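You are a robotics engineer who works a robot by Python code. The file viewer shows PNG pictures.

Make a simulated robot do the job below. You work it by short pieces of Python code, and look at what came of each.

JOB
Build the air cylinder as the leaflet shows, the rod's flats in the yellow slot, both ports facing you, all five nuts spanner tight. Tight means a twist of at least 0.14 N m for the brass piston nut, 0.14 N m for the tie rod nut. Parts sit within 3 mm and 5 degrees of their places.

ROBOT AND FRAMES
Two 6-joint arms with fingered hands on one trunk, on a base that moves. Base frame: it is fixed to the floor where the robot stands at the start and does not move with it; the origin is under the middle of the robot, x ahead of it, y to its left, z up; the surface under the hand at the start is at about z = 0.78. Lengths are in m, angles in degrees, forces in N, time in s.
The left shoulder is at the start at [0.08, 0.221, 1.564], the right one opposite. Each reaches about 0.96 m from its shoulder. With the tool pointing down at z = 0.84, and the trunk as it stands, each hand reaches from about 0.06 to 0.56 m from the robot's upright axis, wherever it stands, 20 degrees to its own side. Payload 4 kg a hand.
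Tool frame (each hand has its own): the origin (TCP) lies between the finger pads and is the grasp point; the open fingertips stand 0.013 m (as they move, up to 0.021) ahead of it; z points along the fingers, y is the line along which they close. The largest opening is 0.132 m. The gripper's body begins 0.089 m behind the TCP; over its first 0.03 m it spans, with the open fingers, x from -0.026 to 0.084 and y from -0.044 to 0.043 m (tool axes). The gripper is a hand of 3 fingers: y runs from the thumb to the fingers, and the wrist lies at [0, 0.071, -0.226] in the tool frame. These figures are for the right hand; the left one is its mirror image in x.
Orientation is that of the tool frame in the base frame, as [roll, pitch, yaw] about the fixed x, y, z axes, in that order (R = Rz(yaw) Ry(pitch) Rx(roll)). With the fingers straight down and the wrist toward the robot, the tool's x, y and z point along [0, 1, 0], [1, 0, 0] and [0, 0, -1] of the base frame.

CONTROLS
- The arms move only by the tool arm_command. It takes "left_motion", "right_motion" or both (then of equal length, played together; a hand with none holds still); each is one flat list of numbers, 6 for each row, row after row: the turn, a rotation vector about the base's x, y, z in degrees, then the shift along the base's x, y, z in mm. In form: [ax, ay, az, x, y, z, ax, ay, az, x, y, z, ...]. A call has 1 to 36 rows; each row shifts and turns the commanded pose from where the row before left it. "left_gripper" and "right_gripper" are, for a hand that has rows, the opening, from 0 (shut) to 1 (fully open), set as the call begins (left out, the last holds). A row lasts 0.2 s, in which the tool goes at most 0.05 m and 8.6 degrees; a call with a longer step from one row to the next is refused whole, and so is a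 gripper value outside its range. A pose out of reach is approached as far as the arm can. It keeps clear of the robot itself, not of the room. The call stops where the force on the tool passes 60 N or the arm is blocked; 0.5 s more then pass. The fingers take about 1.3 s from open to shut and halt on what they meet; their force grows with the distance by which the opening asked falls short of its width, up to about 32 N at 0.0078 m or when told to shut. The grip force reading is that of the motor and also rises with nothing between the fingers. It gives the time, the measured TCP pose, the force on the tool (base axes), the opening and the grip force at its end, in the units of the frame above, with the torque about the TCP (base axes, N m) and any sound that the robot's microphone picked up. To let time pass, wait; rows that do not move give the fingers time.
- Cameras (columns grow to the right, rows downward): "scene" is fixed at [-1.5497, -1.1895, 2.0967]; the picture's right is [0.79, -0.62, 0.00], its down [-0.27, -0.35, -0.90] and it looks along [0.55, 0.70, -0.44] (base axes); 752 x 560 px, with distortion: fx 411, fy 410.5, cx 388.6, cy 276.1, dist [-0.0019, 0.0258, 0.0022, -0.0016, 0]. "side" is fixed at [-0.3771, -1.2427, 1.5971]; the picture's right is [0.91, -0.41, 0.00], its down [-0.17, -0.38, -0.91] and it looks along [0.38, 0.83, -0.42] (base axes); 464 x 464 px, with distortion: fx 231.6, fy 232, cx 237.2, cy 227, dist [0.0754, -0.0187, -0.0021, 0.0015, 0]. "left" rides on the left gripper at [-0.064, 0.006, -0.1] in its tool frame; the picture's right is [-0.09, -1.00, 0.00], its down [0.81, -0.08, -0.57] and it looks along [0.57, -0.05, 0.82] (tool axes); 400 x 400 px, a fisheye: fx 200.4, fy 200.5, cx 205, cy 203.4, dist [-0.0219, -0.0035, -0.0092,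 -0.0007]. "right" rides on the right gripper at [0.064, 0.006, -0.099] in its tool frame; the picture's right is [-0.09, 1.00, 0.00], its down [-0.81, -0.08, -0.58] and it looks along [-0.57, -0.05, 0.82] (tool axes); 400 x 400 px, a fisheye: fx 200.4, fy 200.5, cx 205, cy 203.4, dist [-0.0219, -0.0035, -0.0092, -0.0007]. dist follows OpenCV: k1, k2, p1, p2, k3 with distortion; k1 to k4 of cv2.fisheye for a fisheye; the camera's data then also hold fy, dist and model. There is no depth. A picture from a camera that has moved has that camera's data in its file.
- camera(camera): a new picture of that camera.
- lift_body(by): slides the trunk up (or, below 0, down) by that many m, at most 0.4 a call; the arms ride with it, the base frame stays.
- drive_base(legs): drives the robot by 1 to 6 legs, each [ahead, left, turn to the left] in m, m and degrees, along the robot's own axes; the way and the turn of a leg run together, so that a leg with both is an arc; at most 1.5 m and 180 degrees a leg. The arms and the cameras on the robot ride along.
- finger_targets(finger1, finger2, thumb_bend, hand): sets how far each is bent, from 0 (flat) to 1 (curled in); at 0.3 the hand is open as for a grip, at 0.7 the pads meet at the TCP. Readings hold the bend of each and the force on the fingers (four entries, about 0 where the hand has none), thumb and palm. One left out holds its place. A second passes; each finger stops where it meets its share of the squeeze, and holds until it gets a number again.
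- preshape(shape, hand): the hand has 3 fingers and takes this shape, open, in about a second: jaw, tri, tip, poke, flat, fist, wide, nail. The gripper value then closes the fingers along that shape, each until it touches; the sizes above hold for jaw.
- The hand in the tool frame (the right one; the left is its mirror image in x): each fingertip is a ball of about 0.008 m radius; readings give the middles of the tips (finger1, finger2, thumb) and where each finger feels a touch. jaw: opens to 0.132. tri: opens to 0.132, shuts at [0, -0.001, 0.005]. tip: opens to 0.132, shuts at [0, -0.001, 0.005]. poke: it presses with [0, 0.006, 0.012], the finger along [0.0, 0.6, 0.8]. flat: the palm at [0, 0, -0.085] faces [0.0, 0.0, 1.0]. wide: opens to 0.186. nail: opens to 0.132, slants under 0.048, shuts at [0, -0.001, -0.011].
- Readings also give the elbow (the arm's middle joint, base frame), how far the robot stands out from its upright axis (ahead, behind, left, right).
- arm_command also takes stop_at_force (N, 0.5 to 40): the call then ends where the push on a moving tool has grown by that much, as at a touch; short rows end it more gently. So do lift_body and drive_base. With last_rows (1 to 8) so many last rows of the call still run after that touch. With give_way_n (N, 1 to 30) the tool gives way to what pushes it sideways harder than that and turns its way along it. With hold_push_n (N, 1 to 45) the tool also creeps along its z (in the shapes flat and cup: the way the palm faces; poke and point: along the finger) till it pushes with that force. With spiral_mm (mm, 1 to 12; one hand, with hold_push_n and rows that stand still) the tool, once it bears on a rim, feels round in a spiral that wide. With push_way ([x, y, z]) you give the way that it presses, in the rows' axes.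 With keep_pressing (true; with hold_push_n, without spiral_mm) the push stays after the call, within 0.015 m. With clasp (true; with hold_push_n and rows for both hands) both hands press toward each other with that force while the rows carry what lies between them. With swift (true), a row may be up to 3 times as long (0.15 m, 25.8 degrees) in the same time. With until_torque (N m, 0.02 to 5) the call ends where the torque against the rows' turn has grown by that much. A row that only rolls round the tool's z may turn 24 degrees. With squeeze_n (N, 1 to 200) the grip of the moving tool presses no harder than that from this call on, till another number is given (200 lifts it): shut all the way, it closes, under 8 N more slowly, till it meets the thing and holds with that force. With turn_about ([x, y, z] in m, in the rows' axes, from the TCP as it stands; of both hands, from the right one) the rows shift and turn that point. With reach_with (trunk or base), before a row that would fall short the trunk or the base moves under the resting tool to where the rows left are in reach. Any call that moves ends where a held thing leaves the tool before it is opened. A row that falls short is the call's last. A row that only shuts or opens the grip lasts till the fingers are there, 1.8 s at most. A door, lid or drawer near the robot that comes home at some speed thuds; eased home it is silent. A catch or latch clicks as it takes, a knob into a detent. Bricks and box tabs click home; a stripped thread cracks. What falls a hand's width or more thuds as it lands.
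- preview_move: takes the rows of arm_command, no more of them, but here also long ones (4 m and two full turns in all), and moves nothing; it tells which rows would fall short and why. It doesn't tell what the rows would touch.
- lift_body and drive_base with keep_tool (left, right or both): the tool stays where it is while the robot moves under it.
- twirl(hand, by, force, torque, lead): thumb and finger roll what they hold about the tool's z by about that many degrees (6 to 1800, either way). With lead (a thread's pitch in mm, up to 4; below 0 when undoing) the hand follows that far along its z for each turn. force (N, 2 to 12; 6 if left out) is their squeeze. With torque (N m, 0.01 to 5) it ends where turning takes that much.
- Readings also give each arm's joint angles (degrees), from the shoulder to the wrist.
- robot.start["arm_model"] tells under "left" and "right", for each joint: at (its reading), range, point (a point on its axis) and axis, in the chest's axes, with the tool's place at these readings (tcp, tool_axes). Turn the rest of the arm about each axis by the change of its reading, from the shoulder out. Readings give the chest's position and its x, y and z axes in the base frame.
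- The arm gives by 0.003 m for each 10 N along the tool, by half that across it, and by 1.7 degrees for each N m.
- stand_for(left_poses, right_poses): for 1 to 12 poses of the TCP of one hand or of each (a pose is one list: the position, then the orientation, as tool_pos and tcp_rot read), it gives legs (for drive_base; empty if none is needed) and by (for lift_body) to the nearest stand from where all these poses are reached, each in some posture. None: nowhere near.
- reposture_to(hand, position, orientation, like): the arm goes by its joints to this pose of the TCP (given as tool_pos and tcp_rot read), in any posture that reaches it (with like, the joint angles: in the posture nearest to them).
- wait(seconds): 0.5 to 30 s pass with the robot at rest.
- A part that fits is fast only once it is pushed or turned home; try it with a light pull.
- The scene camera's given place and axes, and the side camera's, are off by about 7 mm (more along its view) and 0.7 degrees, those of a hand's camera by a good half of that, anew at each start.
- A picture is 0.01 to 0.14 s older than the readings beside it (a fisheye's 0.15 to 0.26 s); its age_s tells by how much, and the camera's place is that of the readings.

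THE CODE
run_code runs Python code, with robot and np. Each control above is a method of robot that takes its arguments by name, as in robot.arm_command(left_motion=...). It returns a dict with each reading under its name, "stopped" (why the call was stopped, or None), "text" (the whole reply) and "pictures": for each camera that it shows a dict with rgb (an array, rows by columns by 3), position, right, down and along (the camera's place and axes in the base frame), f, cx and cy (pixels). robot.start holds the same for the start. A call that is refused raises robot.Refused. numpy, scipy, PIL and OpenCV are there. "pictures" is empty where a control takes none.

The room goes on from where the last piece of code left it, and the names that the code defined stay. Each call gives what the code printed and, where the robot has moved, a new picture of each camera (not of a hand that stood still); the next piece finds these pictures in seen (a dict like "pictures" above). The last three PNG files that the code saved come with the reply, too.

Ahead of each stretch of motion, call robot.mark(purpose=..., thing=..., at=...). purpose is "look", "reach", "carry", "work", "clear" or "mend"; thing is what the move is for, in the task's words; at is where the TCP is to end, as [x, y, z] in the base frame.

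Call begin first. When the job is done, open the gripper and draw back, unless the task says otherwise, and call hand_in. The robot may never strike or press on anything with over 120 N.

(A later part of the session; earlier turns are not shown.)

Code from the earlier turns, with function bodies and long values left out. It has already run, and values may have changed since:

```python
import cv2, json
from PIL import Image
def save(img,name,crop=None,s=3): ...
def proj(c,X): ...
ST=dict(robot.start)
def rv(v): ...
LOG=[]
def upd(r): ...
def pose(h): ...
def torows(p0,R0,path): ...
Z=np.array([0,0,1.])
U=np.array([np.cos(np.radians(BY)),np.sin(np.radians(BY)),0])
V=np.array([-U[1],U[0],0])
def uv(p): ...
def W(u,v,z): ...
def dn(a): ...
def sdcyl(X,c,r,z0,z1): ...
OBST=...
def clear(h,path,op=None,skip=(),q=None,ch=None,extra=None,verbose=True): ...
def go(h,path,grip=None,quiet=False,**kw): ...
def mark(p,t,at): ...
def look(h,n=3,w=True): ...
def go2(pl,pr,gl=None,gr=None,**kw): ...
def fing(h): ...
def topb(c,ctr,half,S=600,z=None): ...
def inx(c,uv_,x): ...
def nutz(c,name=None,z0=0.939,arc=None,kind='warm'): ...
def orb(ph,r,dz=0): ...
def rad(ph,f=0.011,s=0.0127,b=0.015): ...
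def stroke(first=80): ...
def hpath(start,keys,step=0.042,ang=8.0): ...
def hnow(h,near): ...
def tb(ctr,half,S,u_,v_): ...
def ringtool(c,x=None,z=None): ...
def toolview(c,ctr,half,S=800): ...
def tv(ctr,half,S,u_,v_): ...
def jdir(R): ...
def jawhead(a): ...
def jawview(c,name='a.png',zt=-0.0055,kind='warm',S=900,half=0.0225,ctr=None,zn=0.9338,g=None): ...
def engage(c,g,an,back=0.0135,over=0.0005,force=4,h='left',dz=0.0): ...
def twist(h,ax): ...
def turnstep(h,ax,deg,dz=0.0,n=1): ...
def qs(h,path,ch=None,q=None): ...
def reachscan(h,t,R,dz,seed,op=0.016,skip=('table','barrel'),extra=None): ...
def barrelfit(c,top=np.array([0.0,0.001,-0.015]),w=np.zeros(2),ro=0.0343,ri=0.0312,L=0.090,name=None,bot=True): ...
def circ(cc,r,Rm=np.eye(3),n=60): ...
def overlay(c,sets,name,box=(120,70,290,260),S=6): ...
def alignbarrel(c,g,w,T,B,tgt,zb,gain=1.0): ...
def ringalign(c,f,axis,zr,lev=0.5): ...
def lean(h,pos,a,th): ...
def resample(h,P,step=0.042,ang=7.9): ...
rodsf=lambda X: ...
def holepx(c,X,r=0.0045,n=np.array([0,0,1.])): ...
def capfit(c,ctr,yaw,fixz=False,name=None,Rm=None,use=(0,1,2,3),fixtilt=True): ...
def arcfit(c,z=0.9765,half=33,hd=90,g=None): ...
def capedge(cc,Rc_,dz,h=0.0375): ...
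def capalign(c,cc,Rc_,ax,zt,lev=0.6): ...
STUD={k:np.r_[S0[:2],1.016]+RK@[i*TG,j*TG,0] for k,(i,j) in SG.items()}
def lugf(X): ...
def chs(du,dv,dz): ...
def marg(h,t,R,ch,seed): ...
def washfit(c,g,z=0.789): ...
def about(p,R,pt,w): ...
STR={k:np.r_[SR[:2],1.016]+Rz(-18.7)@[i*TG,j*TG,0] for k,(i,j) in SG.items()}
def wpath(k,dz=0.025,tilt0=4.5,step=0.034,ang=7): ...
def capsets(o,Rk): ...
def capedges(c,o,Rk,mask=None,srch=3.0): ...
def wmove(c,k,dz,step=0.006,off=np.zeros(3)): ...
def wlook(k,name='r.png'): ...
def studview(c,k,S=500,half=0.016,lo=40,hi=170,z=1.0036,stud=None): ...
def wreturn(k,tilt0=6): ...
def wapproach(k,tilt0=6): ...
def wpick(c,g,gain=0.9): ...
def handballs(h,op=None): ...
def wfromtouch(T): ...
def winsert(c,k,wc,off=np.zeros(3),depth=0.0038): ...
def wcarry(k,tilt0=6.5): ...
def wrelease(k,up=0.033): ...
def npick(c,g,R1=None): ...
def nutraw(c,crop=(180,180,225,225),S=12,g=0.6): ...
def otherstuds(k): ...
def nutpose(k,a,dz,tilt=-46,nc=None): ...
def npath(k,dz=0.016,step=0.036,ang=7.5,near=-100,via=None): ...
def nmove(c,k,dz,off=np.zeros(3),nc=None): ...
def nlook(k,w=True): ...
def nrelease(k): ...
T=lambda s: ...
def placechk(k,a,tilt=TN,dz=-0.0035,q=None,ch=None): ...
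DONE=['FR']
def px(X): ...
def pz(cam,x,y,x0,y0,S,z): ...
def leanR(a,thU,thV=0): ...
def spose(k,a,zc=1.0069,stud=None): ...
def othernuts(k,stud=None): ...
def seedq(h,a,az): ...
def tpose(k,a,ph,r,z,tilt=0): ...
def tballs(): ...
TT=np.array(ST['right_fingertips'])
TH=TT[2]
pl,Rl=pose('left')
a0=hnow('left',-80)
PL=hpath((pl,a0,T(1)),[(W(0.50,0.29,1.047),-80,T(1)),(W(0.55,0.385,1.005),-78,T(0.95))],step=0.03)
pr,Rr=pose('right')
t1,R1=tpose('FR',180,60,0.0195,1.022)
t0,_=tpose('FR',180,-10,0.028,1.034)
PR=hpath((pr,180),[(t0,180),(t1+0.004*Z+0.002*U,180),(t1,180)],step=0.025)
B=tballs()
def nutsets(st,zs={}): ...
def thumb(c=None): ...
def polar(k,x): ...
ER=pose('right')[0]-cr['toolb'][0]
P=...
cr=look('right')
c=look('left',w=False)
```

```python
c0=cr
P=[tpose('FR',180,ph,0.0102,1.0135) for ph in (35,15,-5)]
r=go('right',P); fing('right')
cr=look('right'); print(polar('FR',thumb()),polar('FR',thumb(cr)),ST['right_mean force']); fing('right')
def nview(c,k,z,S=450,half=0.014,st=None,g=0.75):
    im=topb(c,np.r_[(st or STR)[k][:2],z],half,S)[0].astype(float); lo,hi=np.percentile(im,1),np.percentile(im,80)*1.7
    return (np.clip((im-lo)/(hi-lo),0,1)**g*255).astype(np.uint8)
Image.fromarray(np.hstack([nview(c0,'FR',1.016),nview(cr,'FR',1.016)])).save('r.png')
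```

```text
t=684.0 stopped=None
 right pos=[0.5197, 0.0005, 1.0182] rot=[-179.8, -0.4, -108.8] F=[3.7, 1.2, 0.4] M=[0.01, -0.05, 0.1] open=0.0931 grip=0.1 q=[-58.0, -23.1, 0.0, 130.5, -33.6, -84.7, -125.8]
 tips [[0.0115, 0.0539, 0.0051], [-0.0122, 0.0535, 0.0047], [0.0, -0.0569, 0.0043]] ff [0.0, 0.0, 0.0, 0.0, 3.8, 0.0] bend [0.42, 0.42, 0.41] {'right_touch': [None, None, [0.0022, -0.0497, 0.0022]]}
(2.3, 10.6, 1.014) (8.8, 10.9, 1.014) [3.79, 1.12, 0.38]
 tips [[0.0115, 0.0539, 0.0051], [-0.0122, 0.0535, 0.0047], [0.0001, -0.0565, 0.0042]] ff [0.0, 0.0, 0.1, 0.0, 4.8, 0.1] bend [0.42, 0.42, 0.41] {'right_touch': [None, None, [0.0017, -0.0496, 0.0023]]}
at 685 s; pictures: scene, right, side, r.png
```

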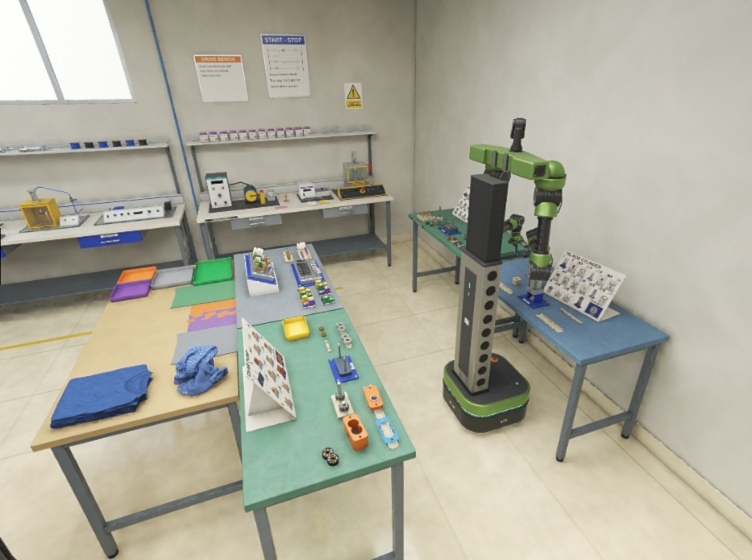

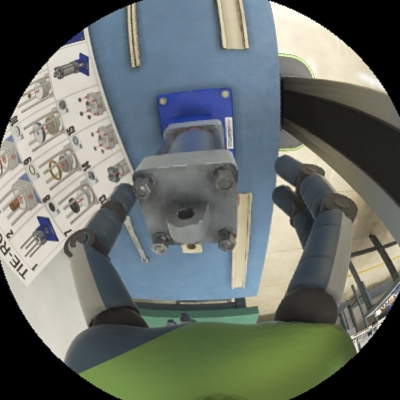

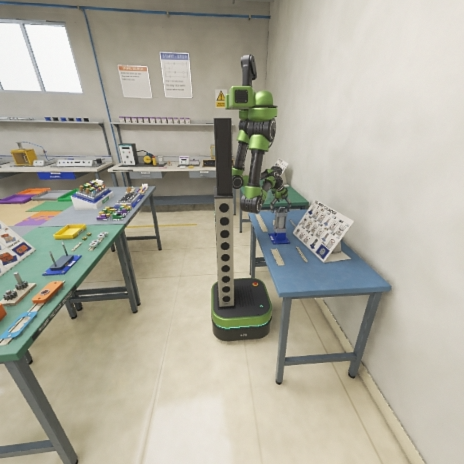

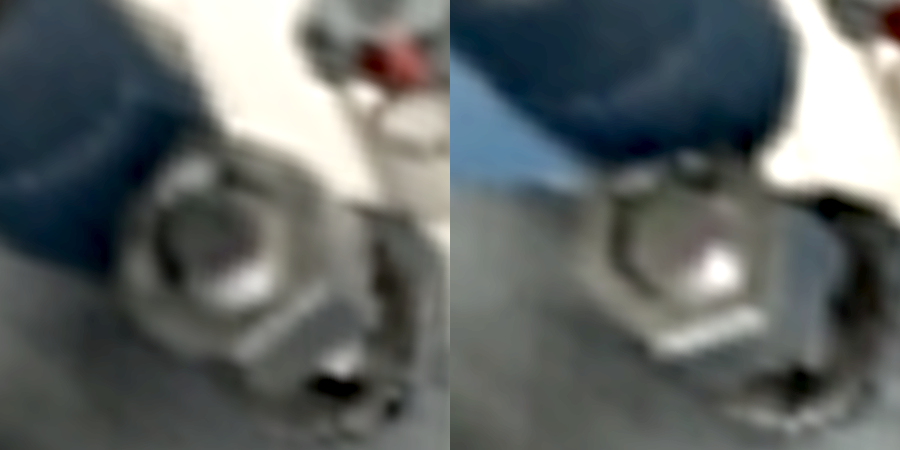

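```python
def tstroke(k,a,z,r0=0.0102,hi=68,lo=-78,first=True,start=None,back=True):
    "one clockwise stroke; angles about the thumb's side"
    m=a-180; P=[]; n=int(np.ceil((hi-lo)/30))
    if first: P+=[tpose(k,a,m+hi+8,0.016,z+0.001)]
    for ph in np.linspace(hi,lo,n+1):
        if start is not None and ph>start: continue
        P+=[tpose(k,a,m+ph,r0+0.0008*np.sin(np.radians(ph))**2,z)]
    P+=[tpose(k,a,m+lo-2,0.0165,z+0.001)]
    if back: P+=[tpose(k,a,m+lo+0.28*(hi-lo),0.0195,z+0.006),tpose(k,a,m+lo+0.72*(hi-lo),0.0195,z+0.006)]
    return P
def nutz(c,k,st=None,name='r.png',zs=(1.016,1.0145,1.013,1.0115,1.0101),S=12,hw=20):
    st=st or STR; o=st[k]; x,y=np.round(proj(c,(o-0.006*Z)[None]).ravel()[:2]).astype(int); crop=(x-hw,y-hw,x+hw,y+hw)
    im=c['rgb'][crop[1]:crop[3],crop[0]:crop[2]].astype(float); lo,hi=np.percentile(im,1),np.percentile(im,70)*1.9
    im=cv2.resize((np.clip((im-lo)/(hi-lo),0,1)**0.75*255).astype(np.uint8),None,fx=S,fy=S,interpolation=cv2.INTER_CUBIC); im2=im.copy()
    for X,col in [(circ(o,0.003,n=14),(255,0,255)),(circ(o-0.0124*Z,0.008,n=24),(0,255,255)),(circ(o-0.0059*Z,0.007,n=24),(0,255,0))]:
        for a_,b_ in proj(c,X): cv2.circle(im2,(int((a_-crop[0]+.5)*S),int((b_-crop[1]+.5)*S)),2,col,-1)
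    return np.hstack([im,im2])
P=tstroke('FR',180,1.0133,first=False,start=-15)+tstroke('FR',180,1.013)+tstroke('FR',180,1.0128)+tstroke('FR',180,1.0125,back=False)
print(len(P)); r=go('right',P); fing('right')
cr=look('right'); c=look('left',w=False); print(polar('FR',thumb()),polar('FR',thumb(cr)),ST['right_mean force'])
Image.fromarray(nutz(cr,'FR')).save('r.png'); save(c['rgb'],'l.png',(55,35,135,125),10)
```

```text
34
t=691.9 stopped=None
 right pos=[0.5056, -0.0134, 1.0165] rot=[-179.9, 0.3, -108.9] F=[0.2, -0.4, 0.0] M=[0.02, 0.01, -0.06] open=0.088 grip=0.0 q=[-56.7, -26.6, 0.0, 132.6, -32.8, -82.6, -125.6]
 tips [[0.0115, 0.0539, 0.0051], [-0.0122, 0.0535, 0.0047], [-0.0004, -0.051, 0.0045]] ff [0.0, 0.0, 0.0, 0.0, 1.1, 0.1] bend [0.42, 0.42, 0.45] {'right_touch': [None, None, [-0.0084, -0.0527, 0.0037]]}
(-83.6, 16.8, 1.0138) (-82.8, 16.1, 1.0135) [-0.66, -0.61, 0.16]
at 692 s; pictures: scene, right, side, r.png, l.png
```

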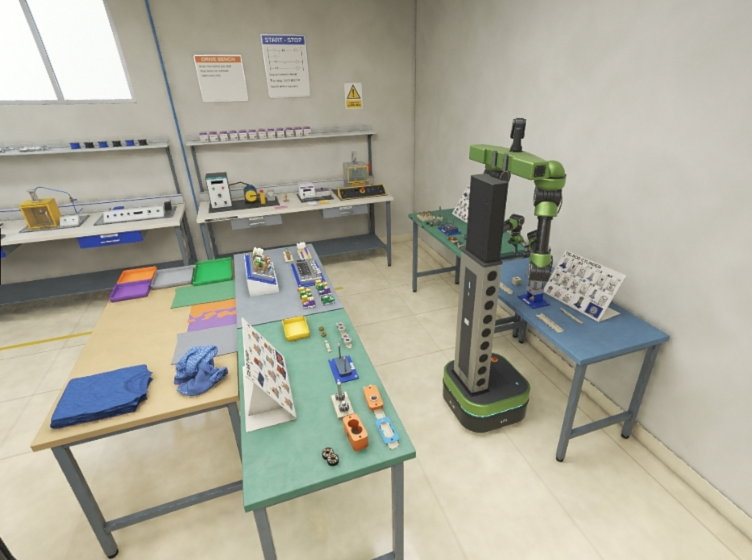

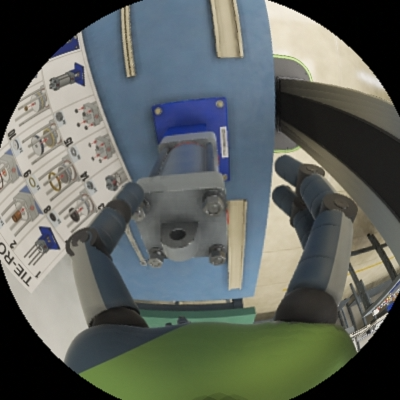

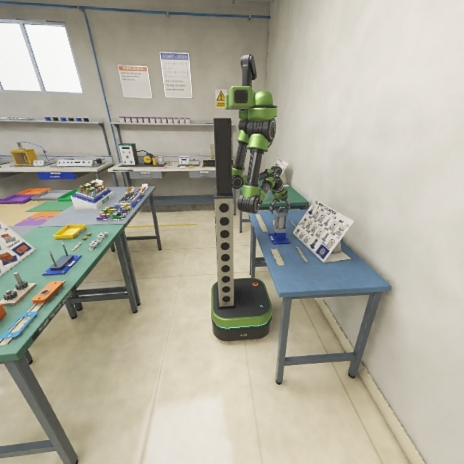

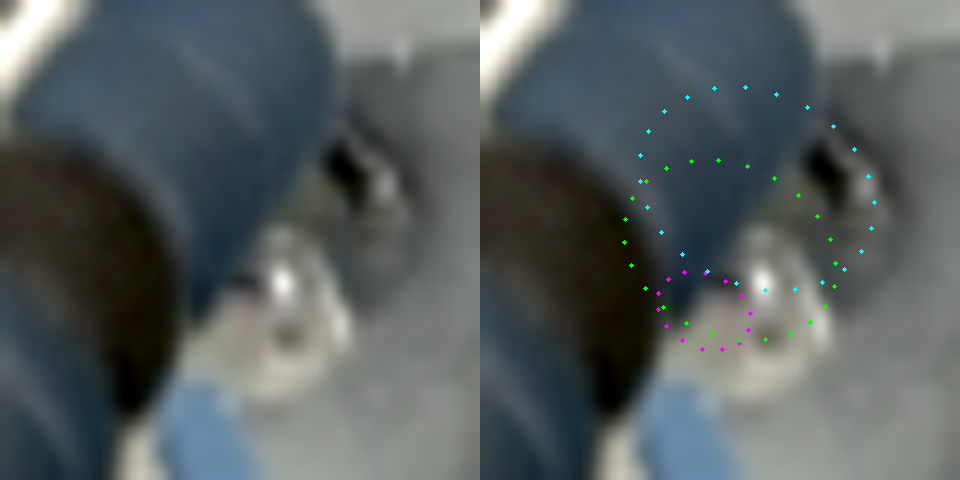

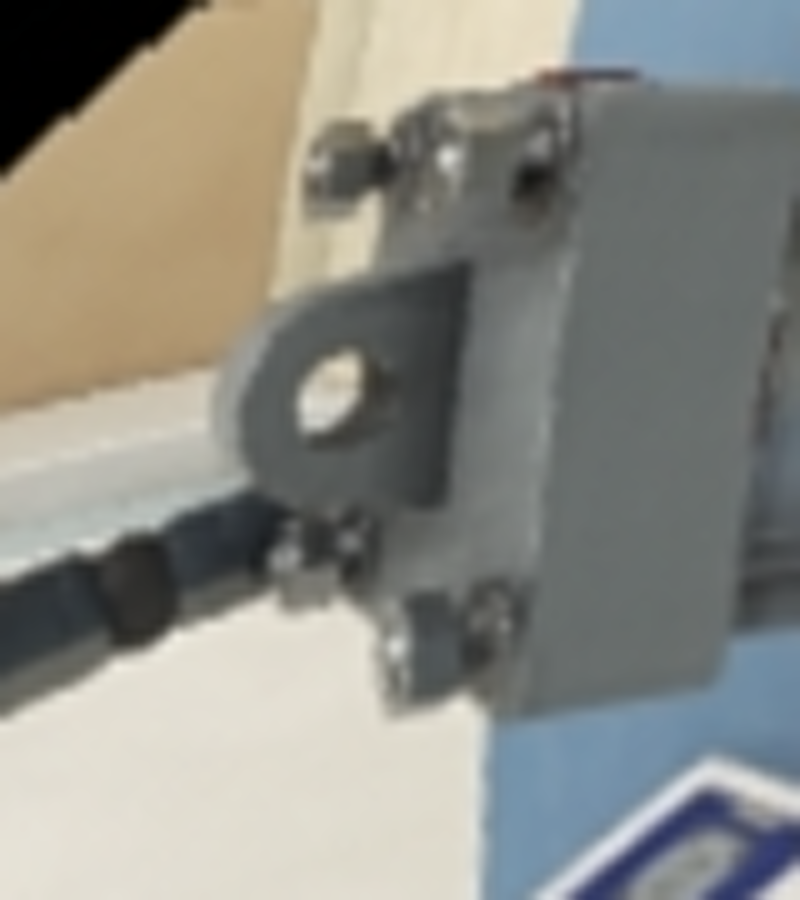

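```python
Ls=[x for x in LOG if x.get('hand')=='left'][-3:]; print([x['t'] for x in Ls])
c=look('left',n=8,w=False); cr=look('right',n=8,w=False)
def raw(c,crop,S=16,lo=20,hi=200):
    x0,y0,x1,y1=crop; im=c['rgb'][y0:y1,x0:x1].astype(float); return cv2.resize((np.clip((im-lo)/(hi-lo),0,1)**0.8*255).astype(np.uint8),None,fx=S,fy=S,interpolation=cv2.INTER_CUBIC)
crop=(74,78,112,110); Image.fromarray(np.hstack([raw(Ls[0],crop,18),raw(c,crop,18)])).save('l.png')
print(proj(c,np.array([STUD['FR'],STUD['FR']-0.0059*Z,STUD['FR']-0.0124*Z])))
Image.fromarray(np.hstack([raw(cr,(122,188,162,228),15,10,150),raw(cr,(195,183,235,223),15,10,150)])).save('r.png')
```

```text
[680.4, 682.8, 692.5]
[[81.534  91.816 ]
 [85.5572 91.0064]
 [89.9609 90.1716]]
at 692 s; pictures: l.png, r.png
```

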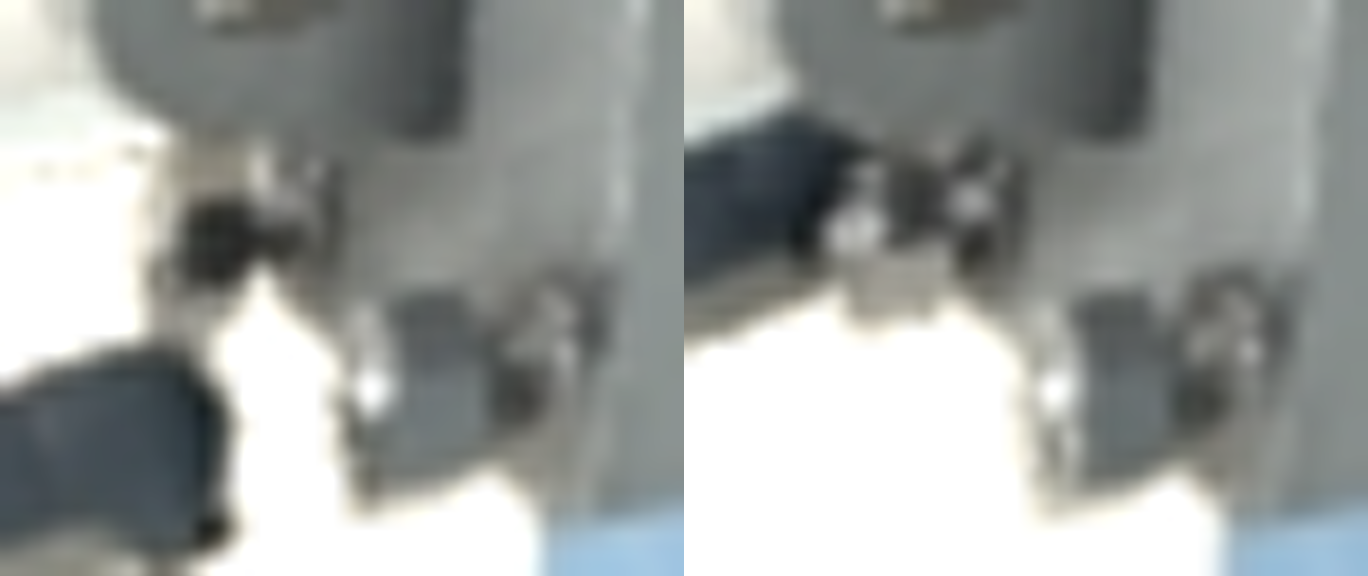

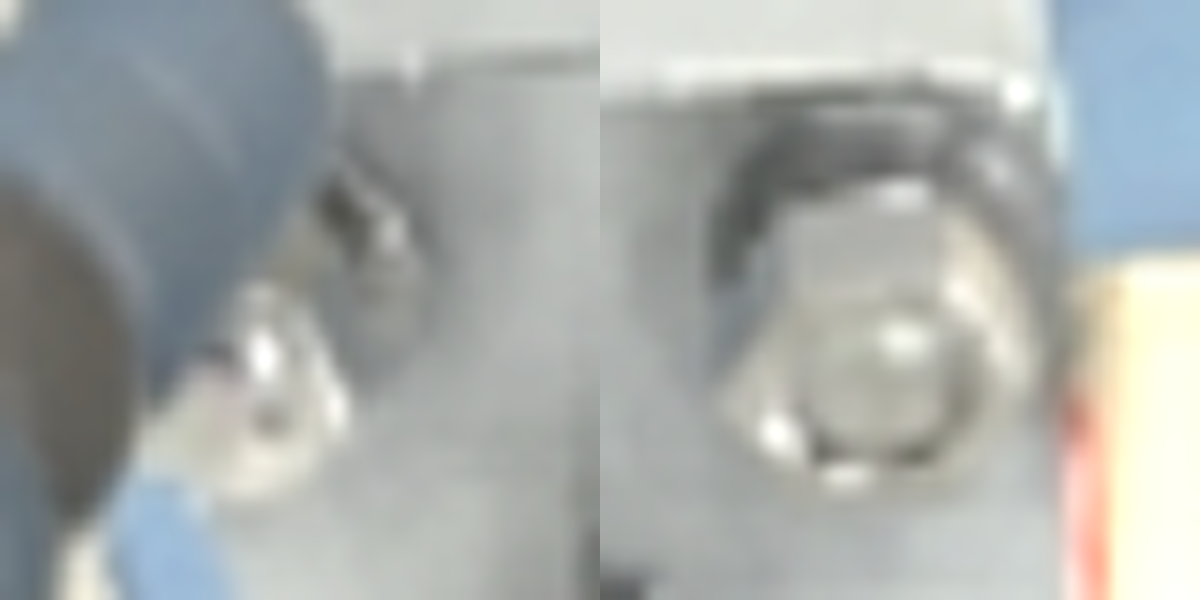

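```python
P=[tpose('FR',180,-76,0.0205,1.016),tpose('FR',180,-37,0.0205,1.0195),tpose('FR',180,27,0.0195,1.0195),tpose('FR',180,66,0.018,1.0135)]
r=go('right',P); fing('right')
cr=look('right',n=5); c=look('left',n=5,w=False); print(polar('FR',thumb()),polar('FR',thumb(cr)),ST['right_mean force'])
Image.fromarray(np.vstack([nutz(c0,'FR'),nutz(cr,'FR')])).save('r.png')
Image.fromarray(np.hstack([raw(Ls[0],crop,18),raw(c,crop,18)])).save('l.png')
print(proj(cr,np.array([STR['FR'],STR['FR']-0.001*Z])))
```

```text
t=693.9 stopped=None
 right pos=[0.5213, 0.0163, 1.0162] rot=[179.8, -0.3, -108.9] F=[-0.2, -0.7, -0.4] M=[-0.02, 0.02, 0.01] open=0.0908 grip=0.0 q=[-60.2, -21.1, 0.0, 129.0, -34.0, -86.5, -124.3]
 tips [[0.0115, 0.0539, 0.0051], [-0.0122, 0.0535, 0.0047], [0.0003, -0.055, 0.0035]] ff [0.0, 0.1, 0.0, 0.0, 0.0, 0.0] bend [0.42, 0.42, 0.43] {'right_touch': [None, None, [-0.0069, -0.0527, 0.0037]]}
(66.9, 17.4, 1.0111) (68.6, 18.7, 1.0118) [-0.31, 0.02, -0.13]
[[126.249  172.4942]
 [126.7542 171.7892]]
at 694 s; pictures: scene, right, side, r.png, l.png
```

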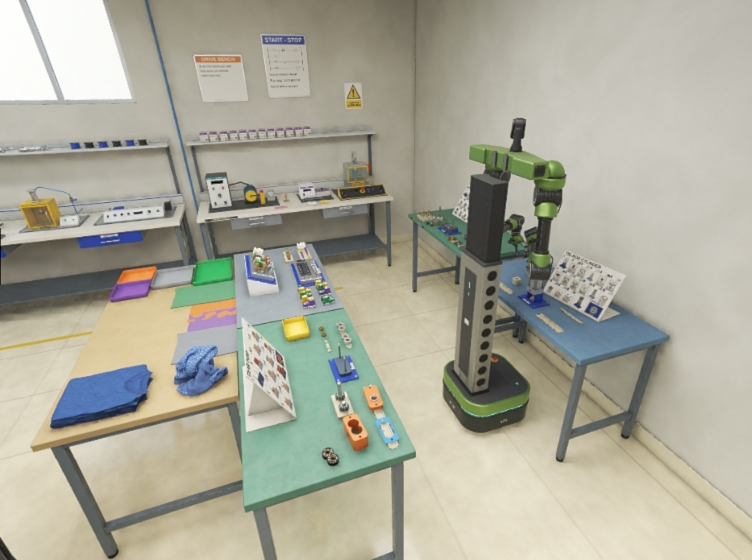

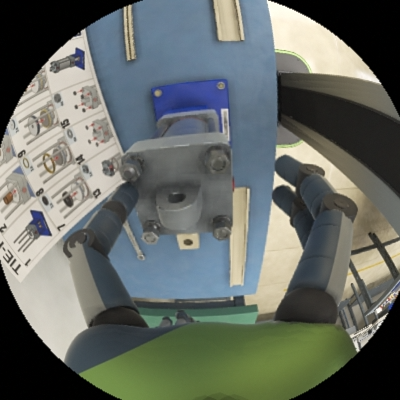

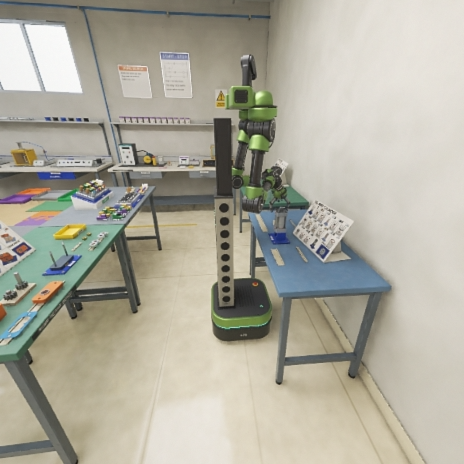

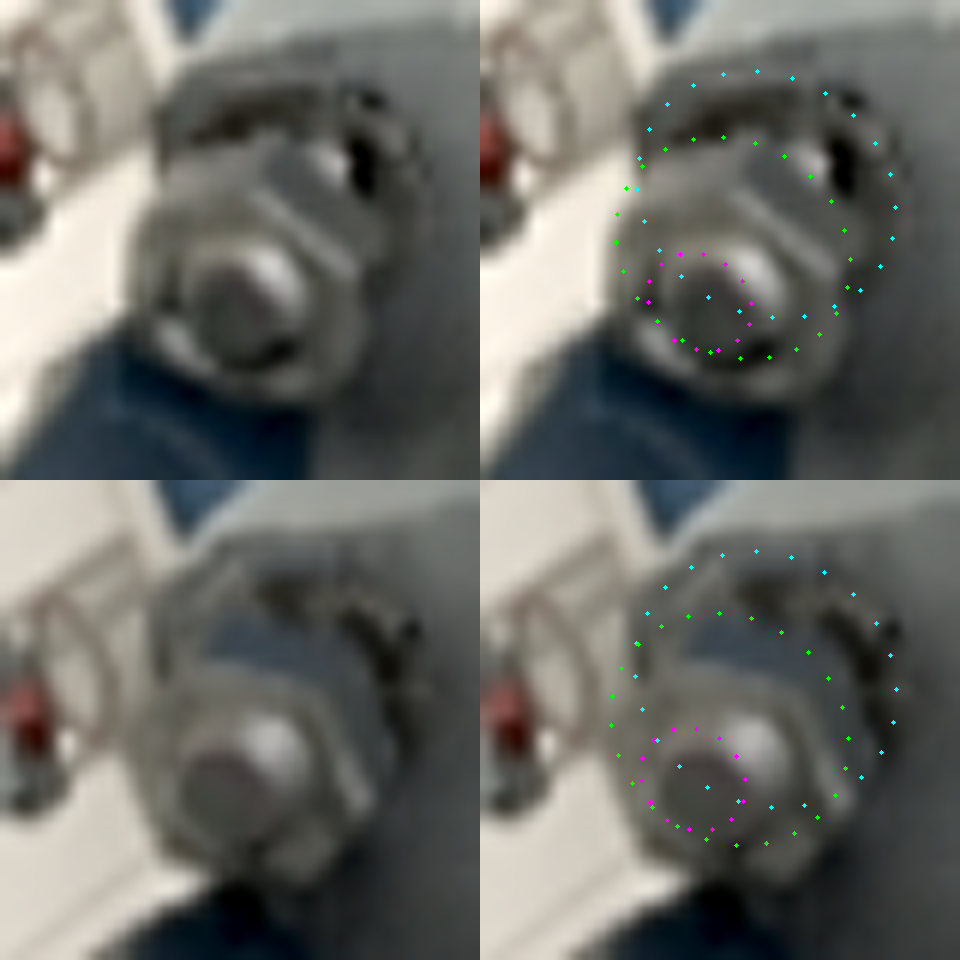

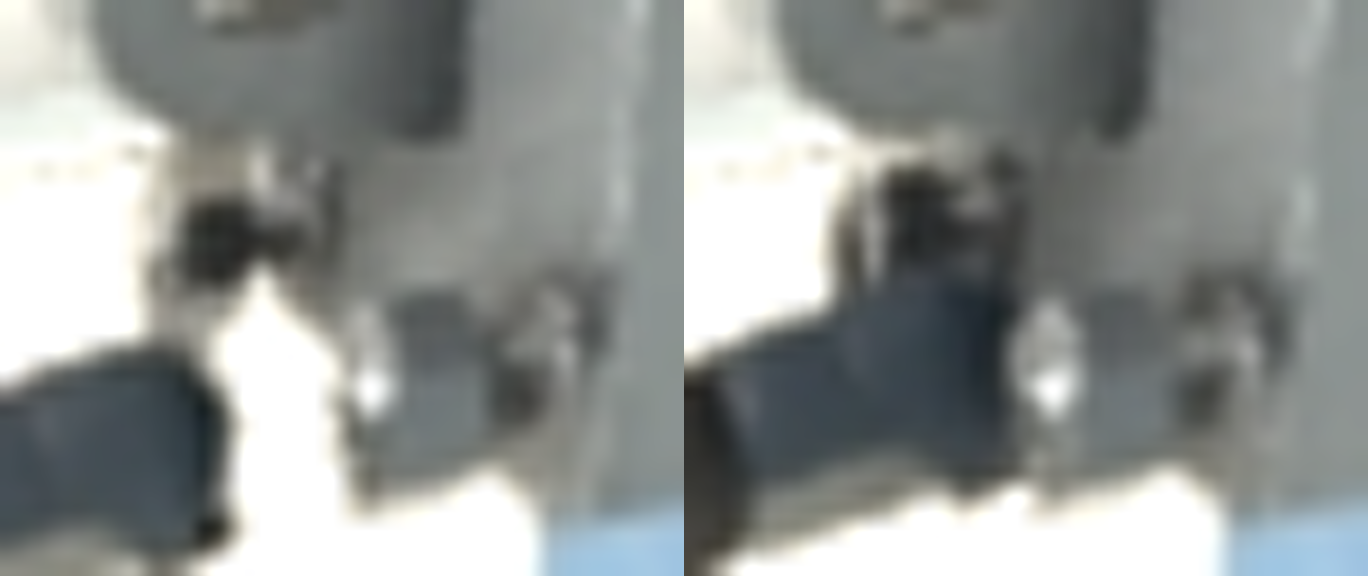

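```python
TO={k:-0.0008*U-0.0005*V for k in STR}
def tpose(k,a,ph,r,z,tilt=0):
    R=dn(a)@rv([tilt,0,0]); return np.r_[STR[k][:2],z]+TO[k]+r*(np.cos(np.radians(ph))*U+np.sin(np.radians(ph))*V)-R@TH,R
def tstroke(k,a,z,r0=0.0099,hi=70,lo=-72,n=6):
    "one clockwise stroke and the way back; angles about the thumb's side"
    m=a-180
    P=[tpose(k,a,m+ph,r0+0.0008*np.sin(np.radians(ph))**2,z) for ph in np.linspace(hi,lo,n+1)]
    return P+[tpose(k,a,m+lo-3,0.0175,z+0.001),tpose(k,a,m+lo+0.24*(hi-lo),0.021,z+0.005),tpose(k,a,m+lo+0.68*(hi-lo),0.0205,z+0.005),tpose(k,a,m+hi+2,0.0185,z+0.0005)]
def run(k,a,zs,**kw):
    P=sum([tstroke(k,a,z,**kw) for z in zs],[]); r=go('right',P,quiet=True); fing('right')
    cr=look('right',n=5); print('t',ST['clock'],polar(k,thumb()),polar(k,thumb(cr)),ST['right_mean force']); return cr
c1=cr; cr=run('FR',180,(1.0133,1.013,1.013))
c=look('left',n=5,w=False)
Image.fromarray(np.vstack([nutz(c1,'FR'),nutz(cr,'FR')])).save('r.png')
Image.fromarray(np.hstack([raw(Ls[0],crop,18),raw(c,crop,18)])).save('l.png')
```

```text
tips [[0.0115, 0.0539, 0.0051], [-0.0122, 0.0535, 0.0047], [0.0003, -0.055, 0.0035]] ff [0.1, 0.1, 0.0, 0.0, 0.0, 0.0] bend [0.42, 0.42, 0.42] {'right_touch': [None, None, [-0.0069, -0.0527, 0.0037]]}
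t 702.0 (74.9, 18.3, 1.0155) (74.4, 19.3, 1.0156) [-0.31, -0.04, 0.17]
at 702 s; pictures: scene, right, side, r.png, l.png
```

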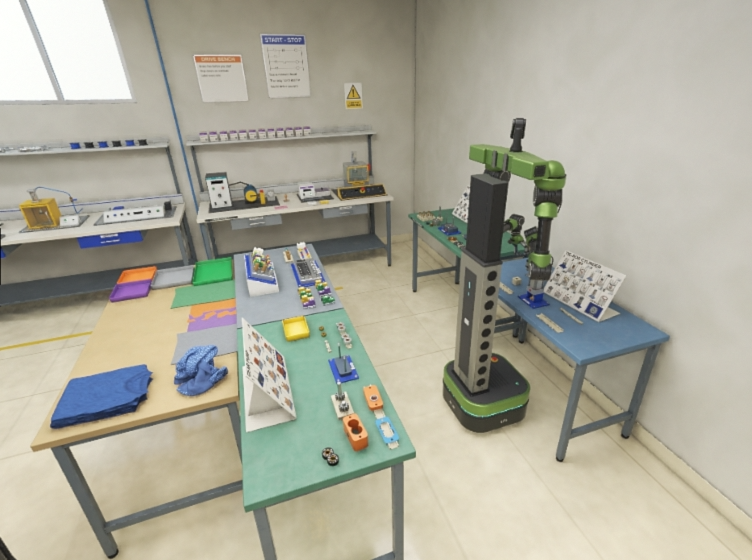

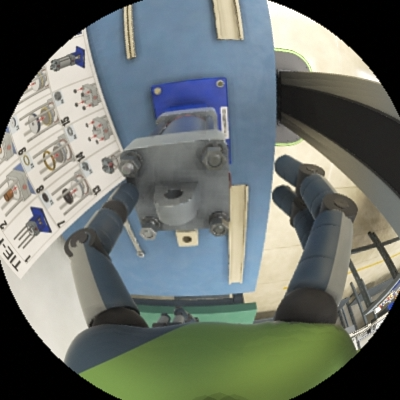

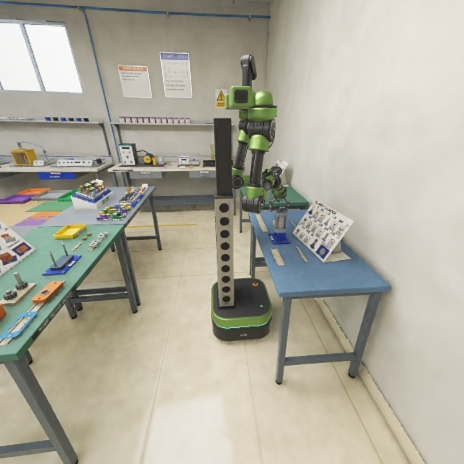

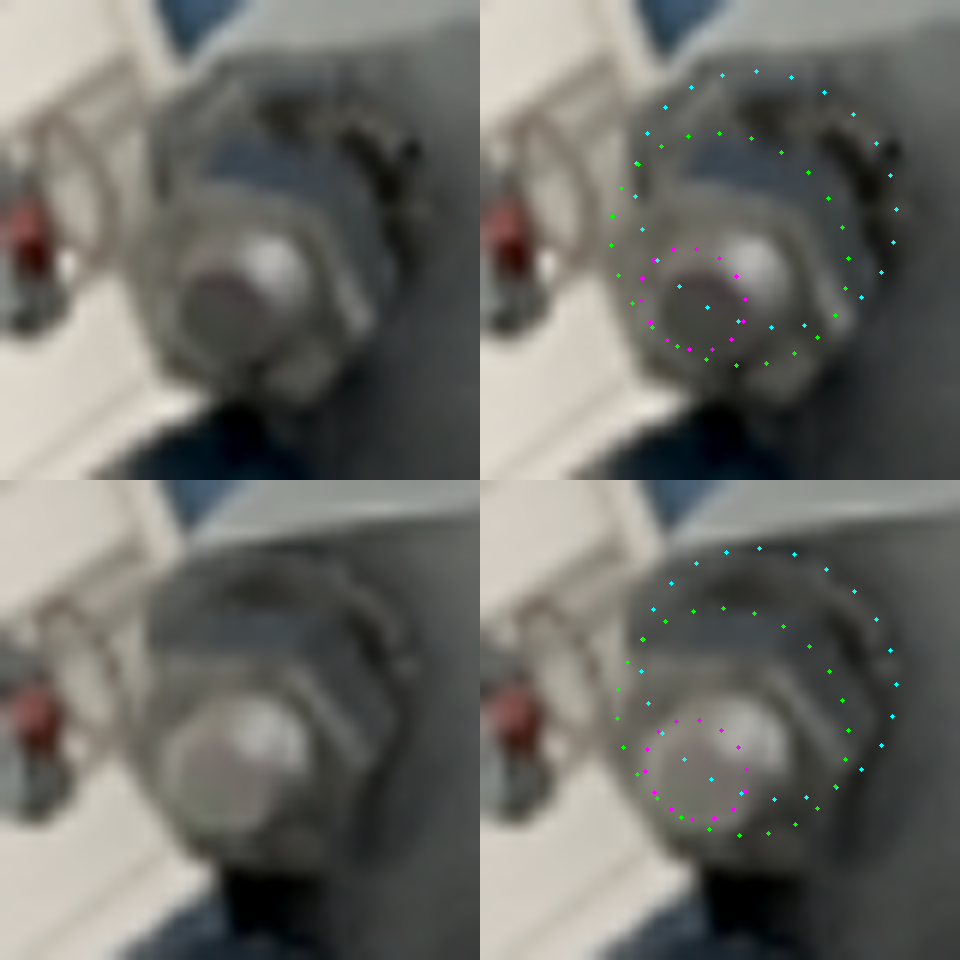

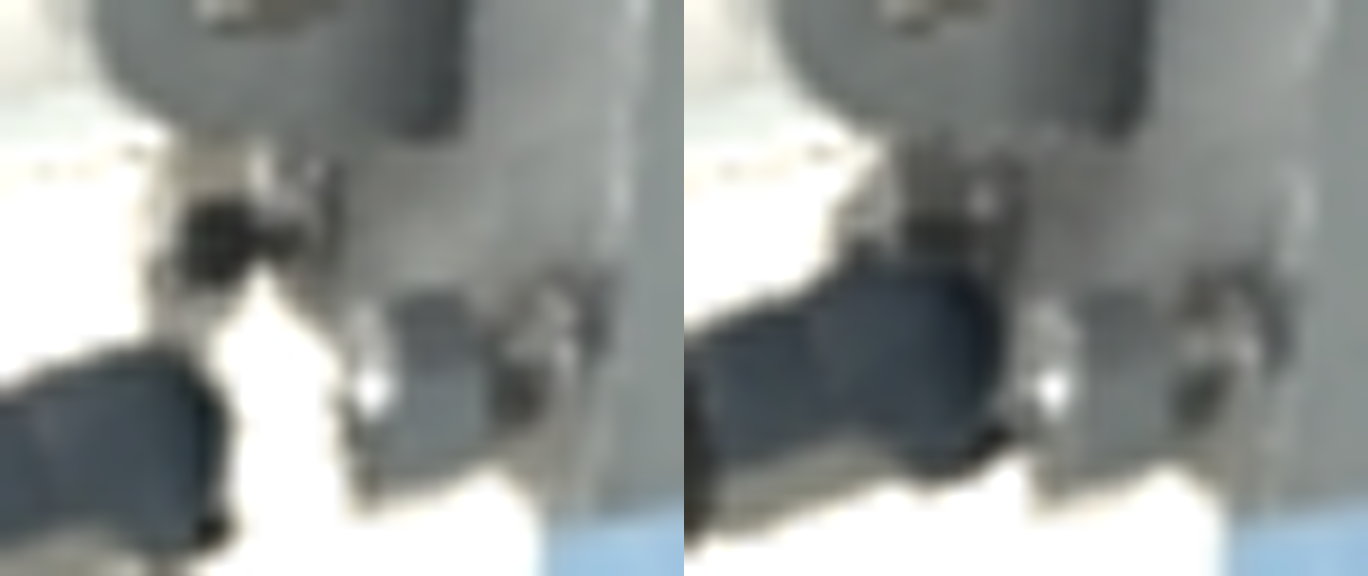

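```python
CMD={'right':pose('right')}
def goc(h,P,**kw):
    "rows from the tracked commanded pose"
    rows=torows(*CMD[h],P); t=robot.preview_move(**{h+'_motion':rows})['text']
    if not t.startswith('every'): print('NOT MOVED',t); return None
    r=upd(robot.arm_command(**{h+'_motion':rows},**kw))
    CMD[h]=P[-1] if not r.get('stopped') else pose(h)
    if r.get('stopped') or 'sound' in r['text'] or 'heard' in r['text']: print([l for l in r['text'].split('\n') if not l.startswith(('left_','right_','chest','stands','trunk','robot x'))])
    return r
def run(k,a,zs,**kw):
    P=sum([tstroke(k,a,z,**kw) for z in zs],[]); r=goc('right',P)
    cr=look('right',n=5); print('t',ST['clock'],polar(k,thumb()),polar(k,thumb(cr)),'meas-cmd',np.round(uv(pose('right')[0]-CMD['right'][0])*1000,1),ST['right_mean force'],ST['right_fingertips'][2]); return cr
c1=cr; cr=run('FR',180,(1.0125,1.0123,1.012),hi=78,lo=-78)
c=look('left',n=5,w=False)
Image.fromarray(np.vstack([nutz(c1,'FR'),nutz(cr,'FR')])).save('r.png')
Image.fromarray(np.hstack([raw(Ls[0],crop,18),raw(c,crop,18)])).save('l.png')
```

```text
t 709.7 (74.7, 17.1, 1.0112) (78.1, 18.8, 1.0115) meas-cmd [ 2.1 -1.3 -1.1] [-0.19, 0.06, 0.07] [0.0003, -0.055, 0.0035]
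at 710 s; pictures: scene, right, side, r.png, l.png
```

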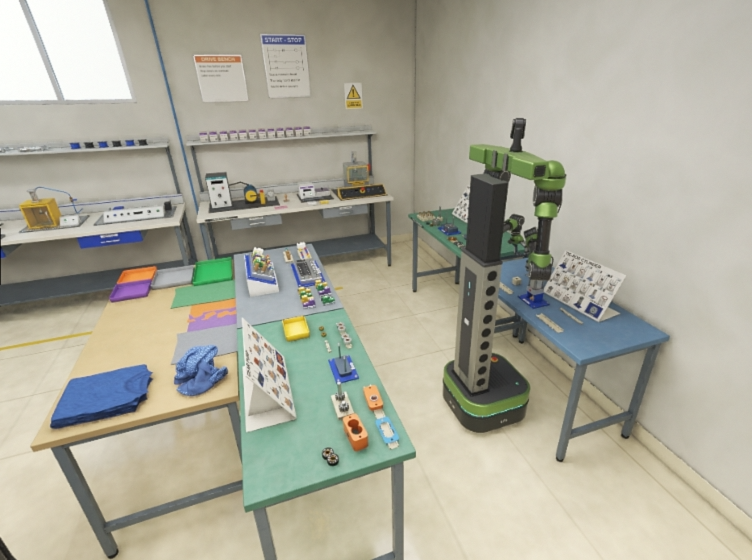

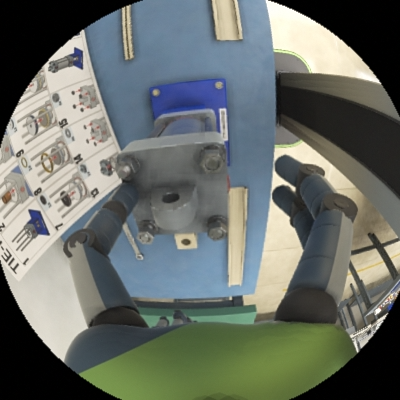

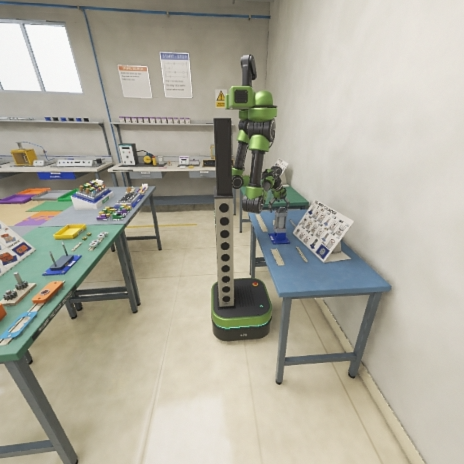

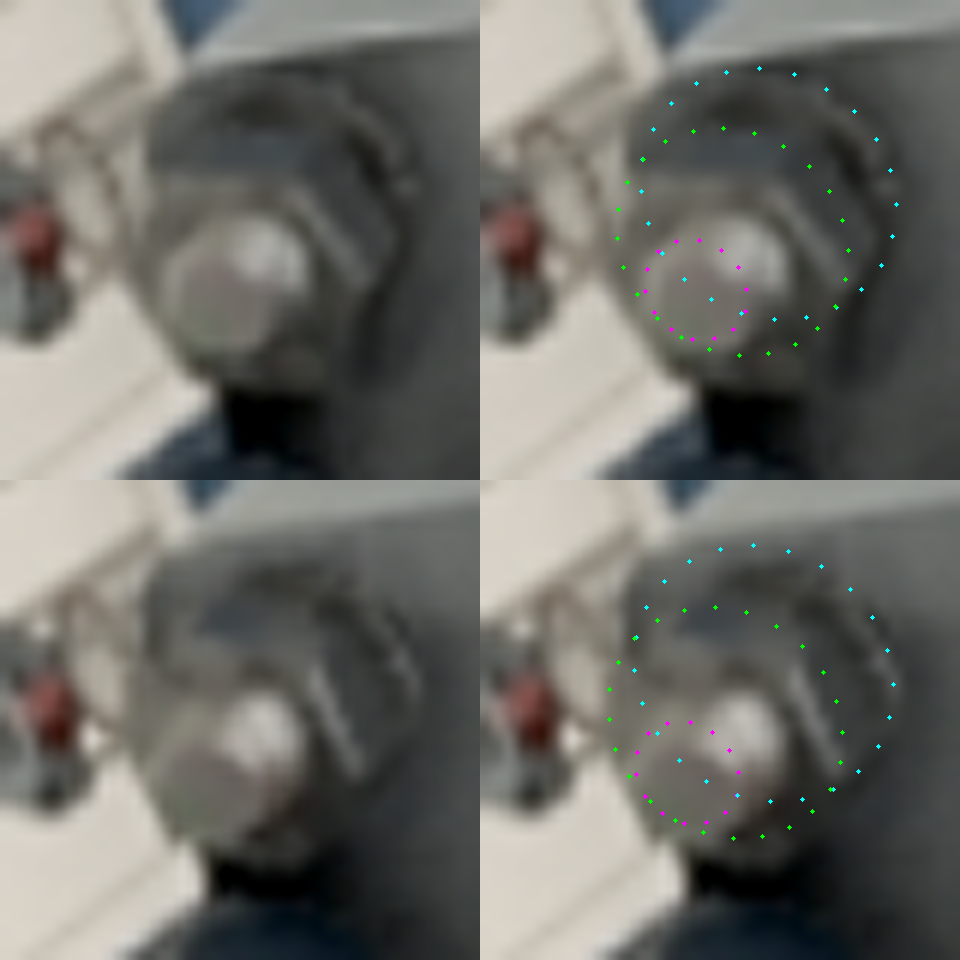

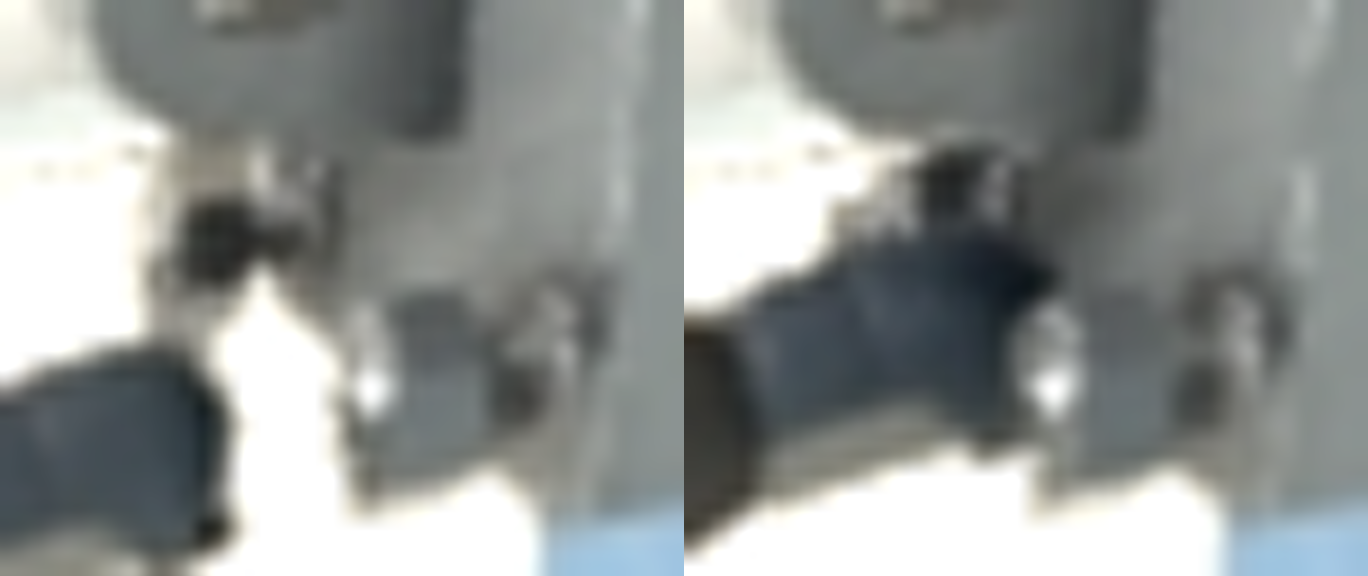

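```python
def tstroke(k,a,z,r0=0.0099,hi=76,lo=-74,n=6,out=0.0215):
    "one clockwise stroke and the way back; angles about the thumb's side"
    m=a-180
    P=[tpose(k,a,m+ph,r0+0.0008*np.sin(np.radians(ph))**2,z) for ph in np.linspace(hi,lo,n+1)]
    return P+[tpose(k,a,m+lo-2,out,z+0.002),tpose(k,a,m+lo+0.2*(hi-lo),0.025,z+0.007),tpose(k,a,m+lo+0.62*(hi-lo),0.024,z+0.007),tpose(k,a,m+hi-2,out,z+0.002)]
B=tballs(); Pp=tstroke('FR',180,1.012); print([round(float((OBST['lug'](B[:,:3]@R_.T+p_)-B[:,3]).min()*1000),1) for p_,R_ in Pp])
c1=cr; cr=run('FR',180,(1.0122,1.012),r0=0.0095)
c=look('left',n=5,w=False)
Image.fromarray(np.vstack([nutz(c1,'FR'),nutz(cr,'FR')])).save('r.png')
Image.fromarray(np.hstack([raw(Ls[0],crop,18),raw(c,crop,18)])).save('l.png')
```

```text
[9.2, 13.7, 17.8, 21.0, 23.3, 24.6, 24.6, 35.1, 39.4, 29.3, 10.3]
t 715.9 (72.3, 21.0, 1.0128) (74.2, 22.0, 1.0133) meas-cmd [ 1.2 -0.1 -1.3] [0.38, 0.15, -0.13] [-0.0005, -0.0552, 0.0045]
at 716 s; pictures: scene, right, side, r.png, l.png
```

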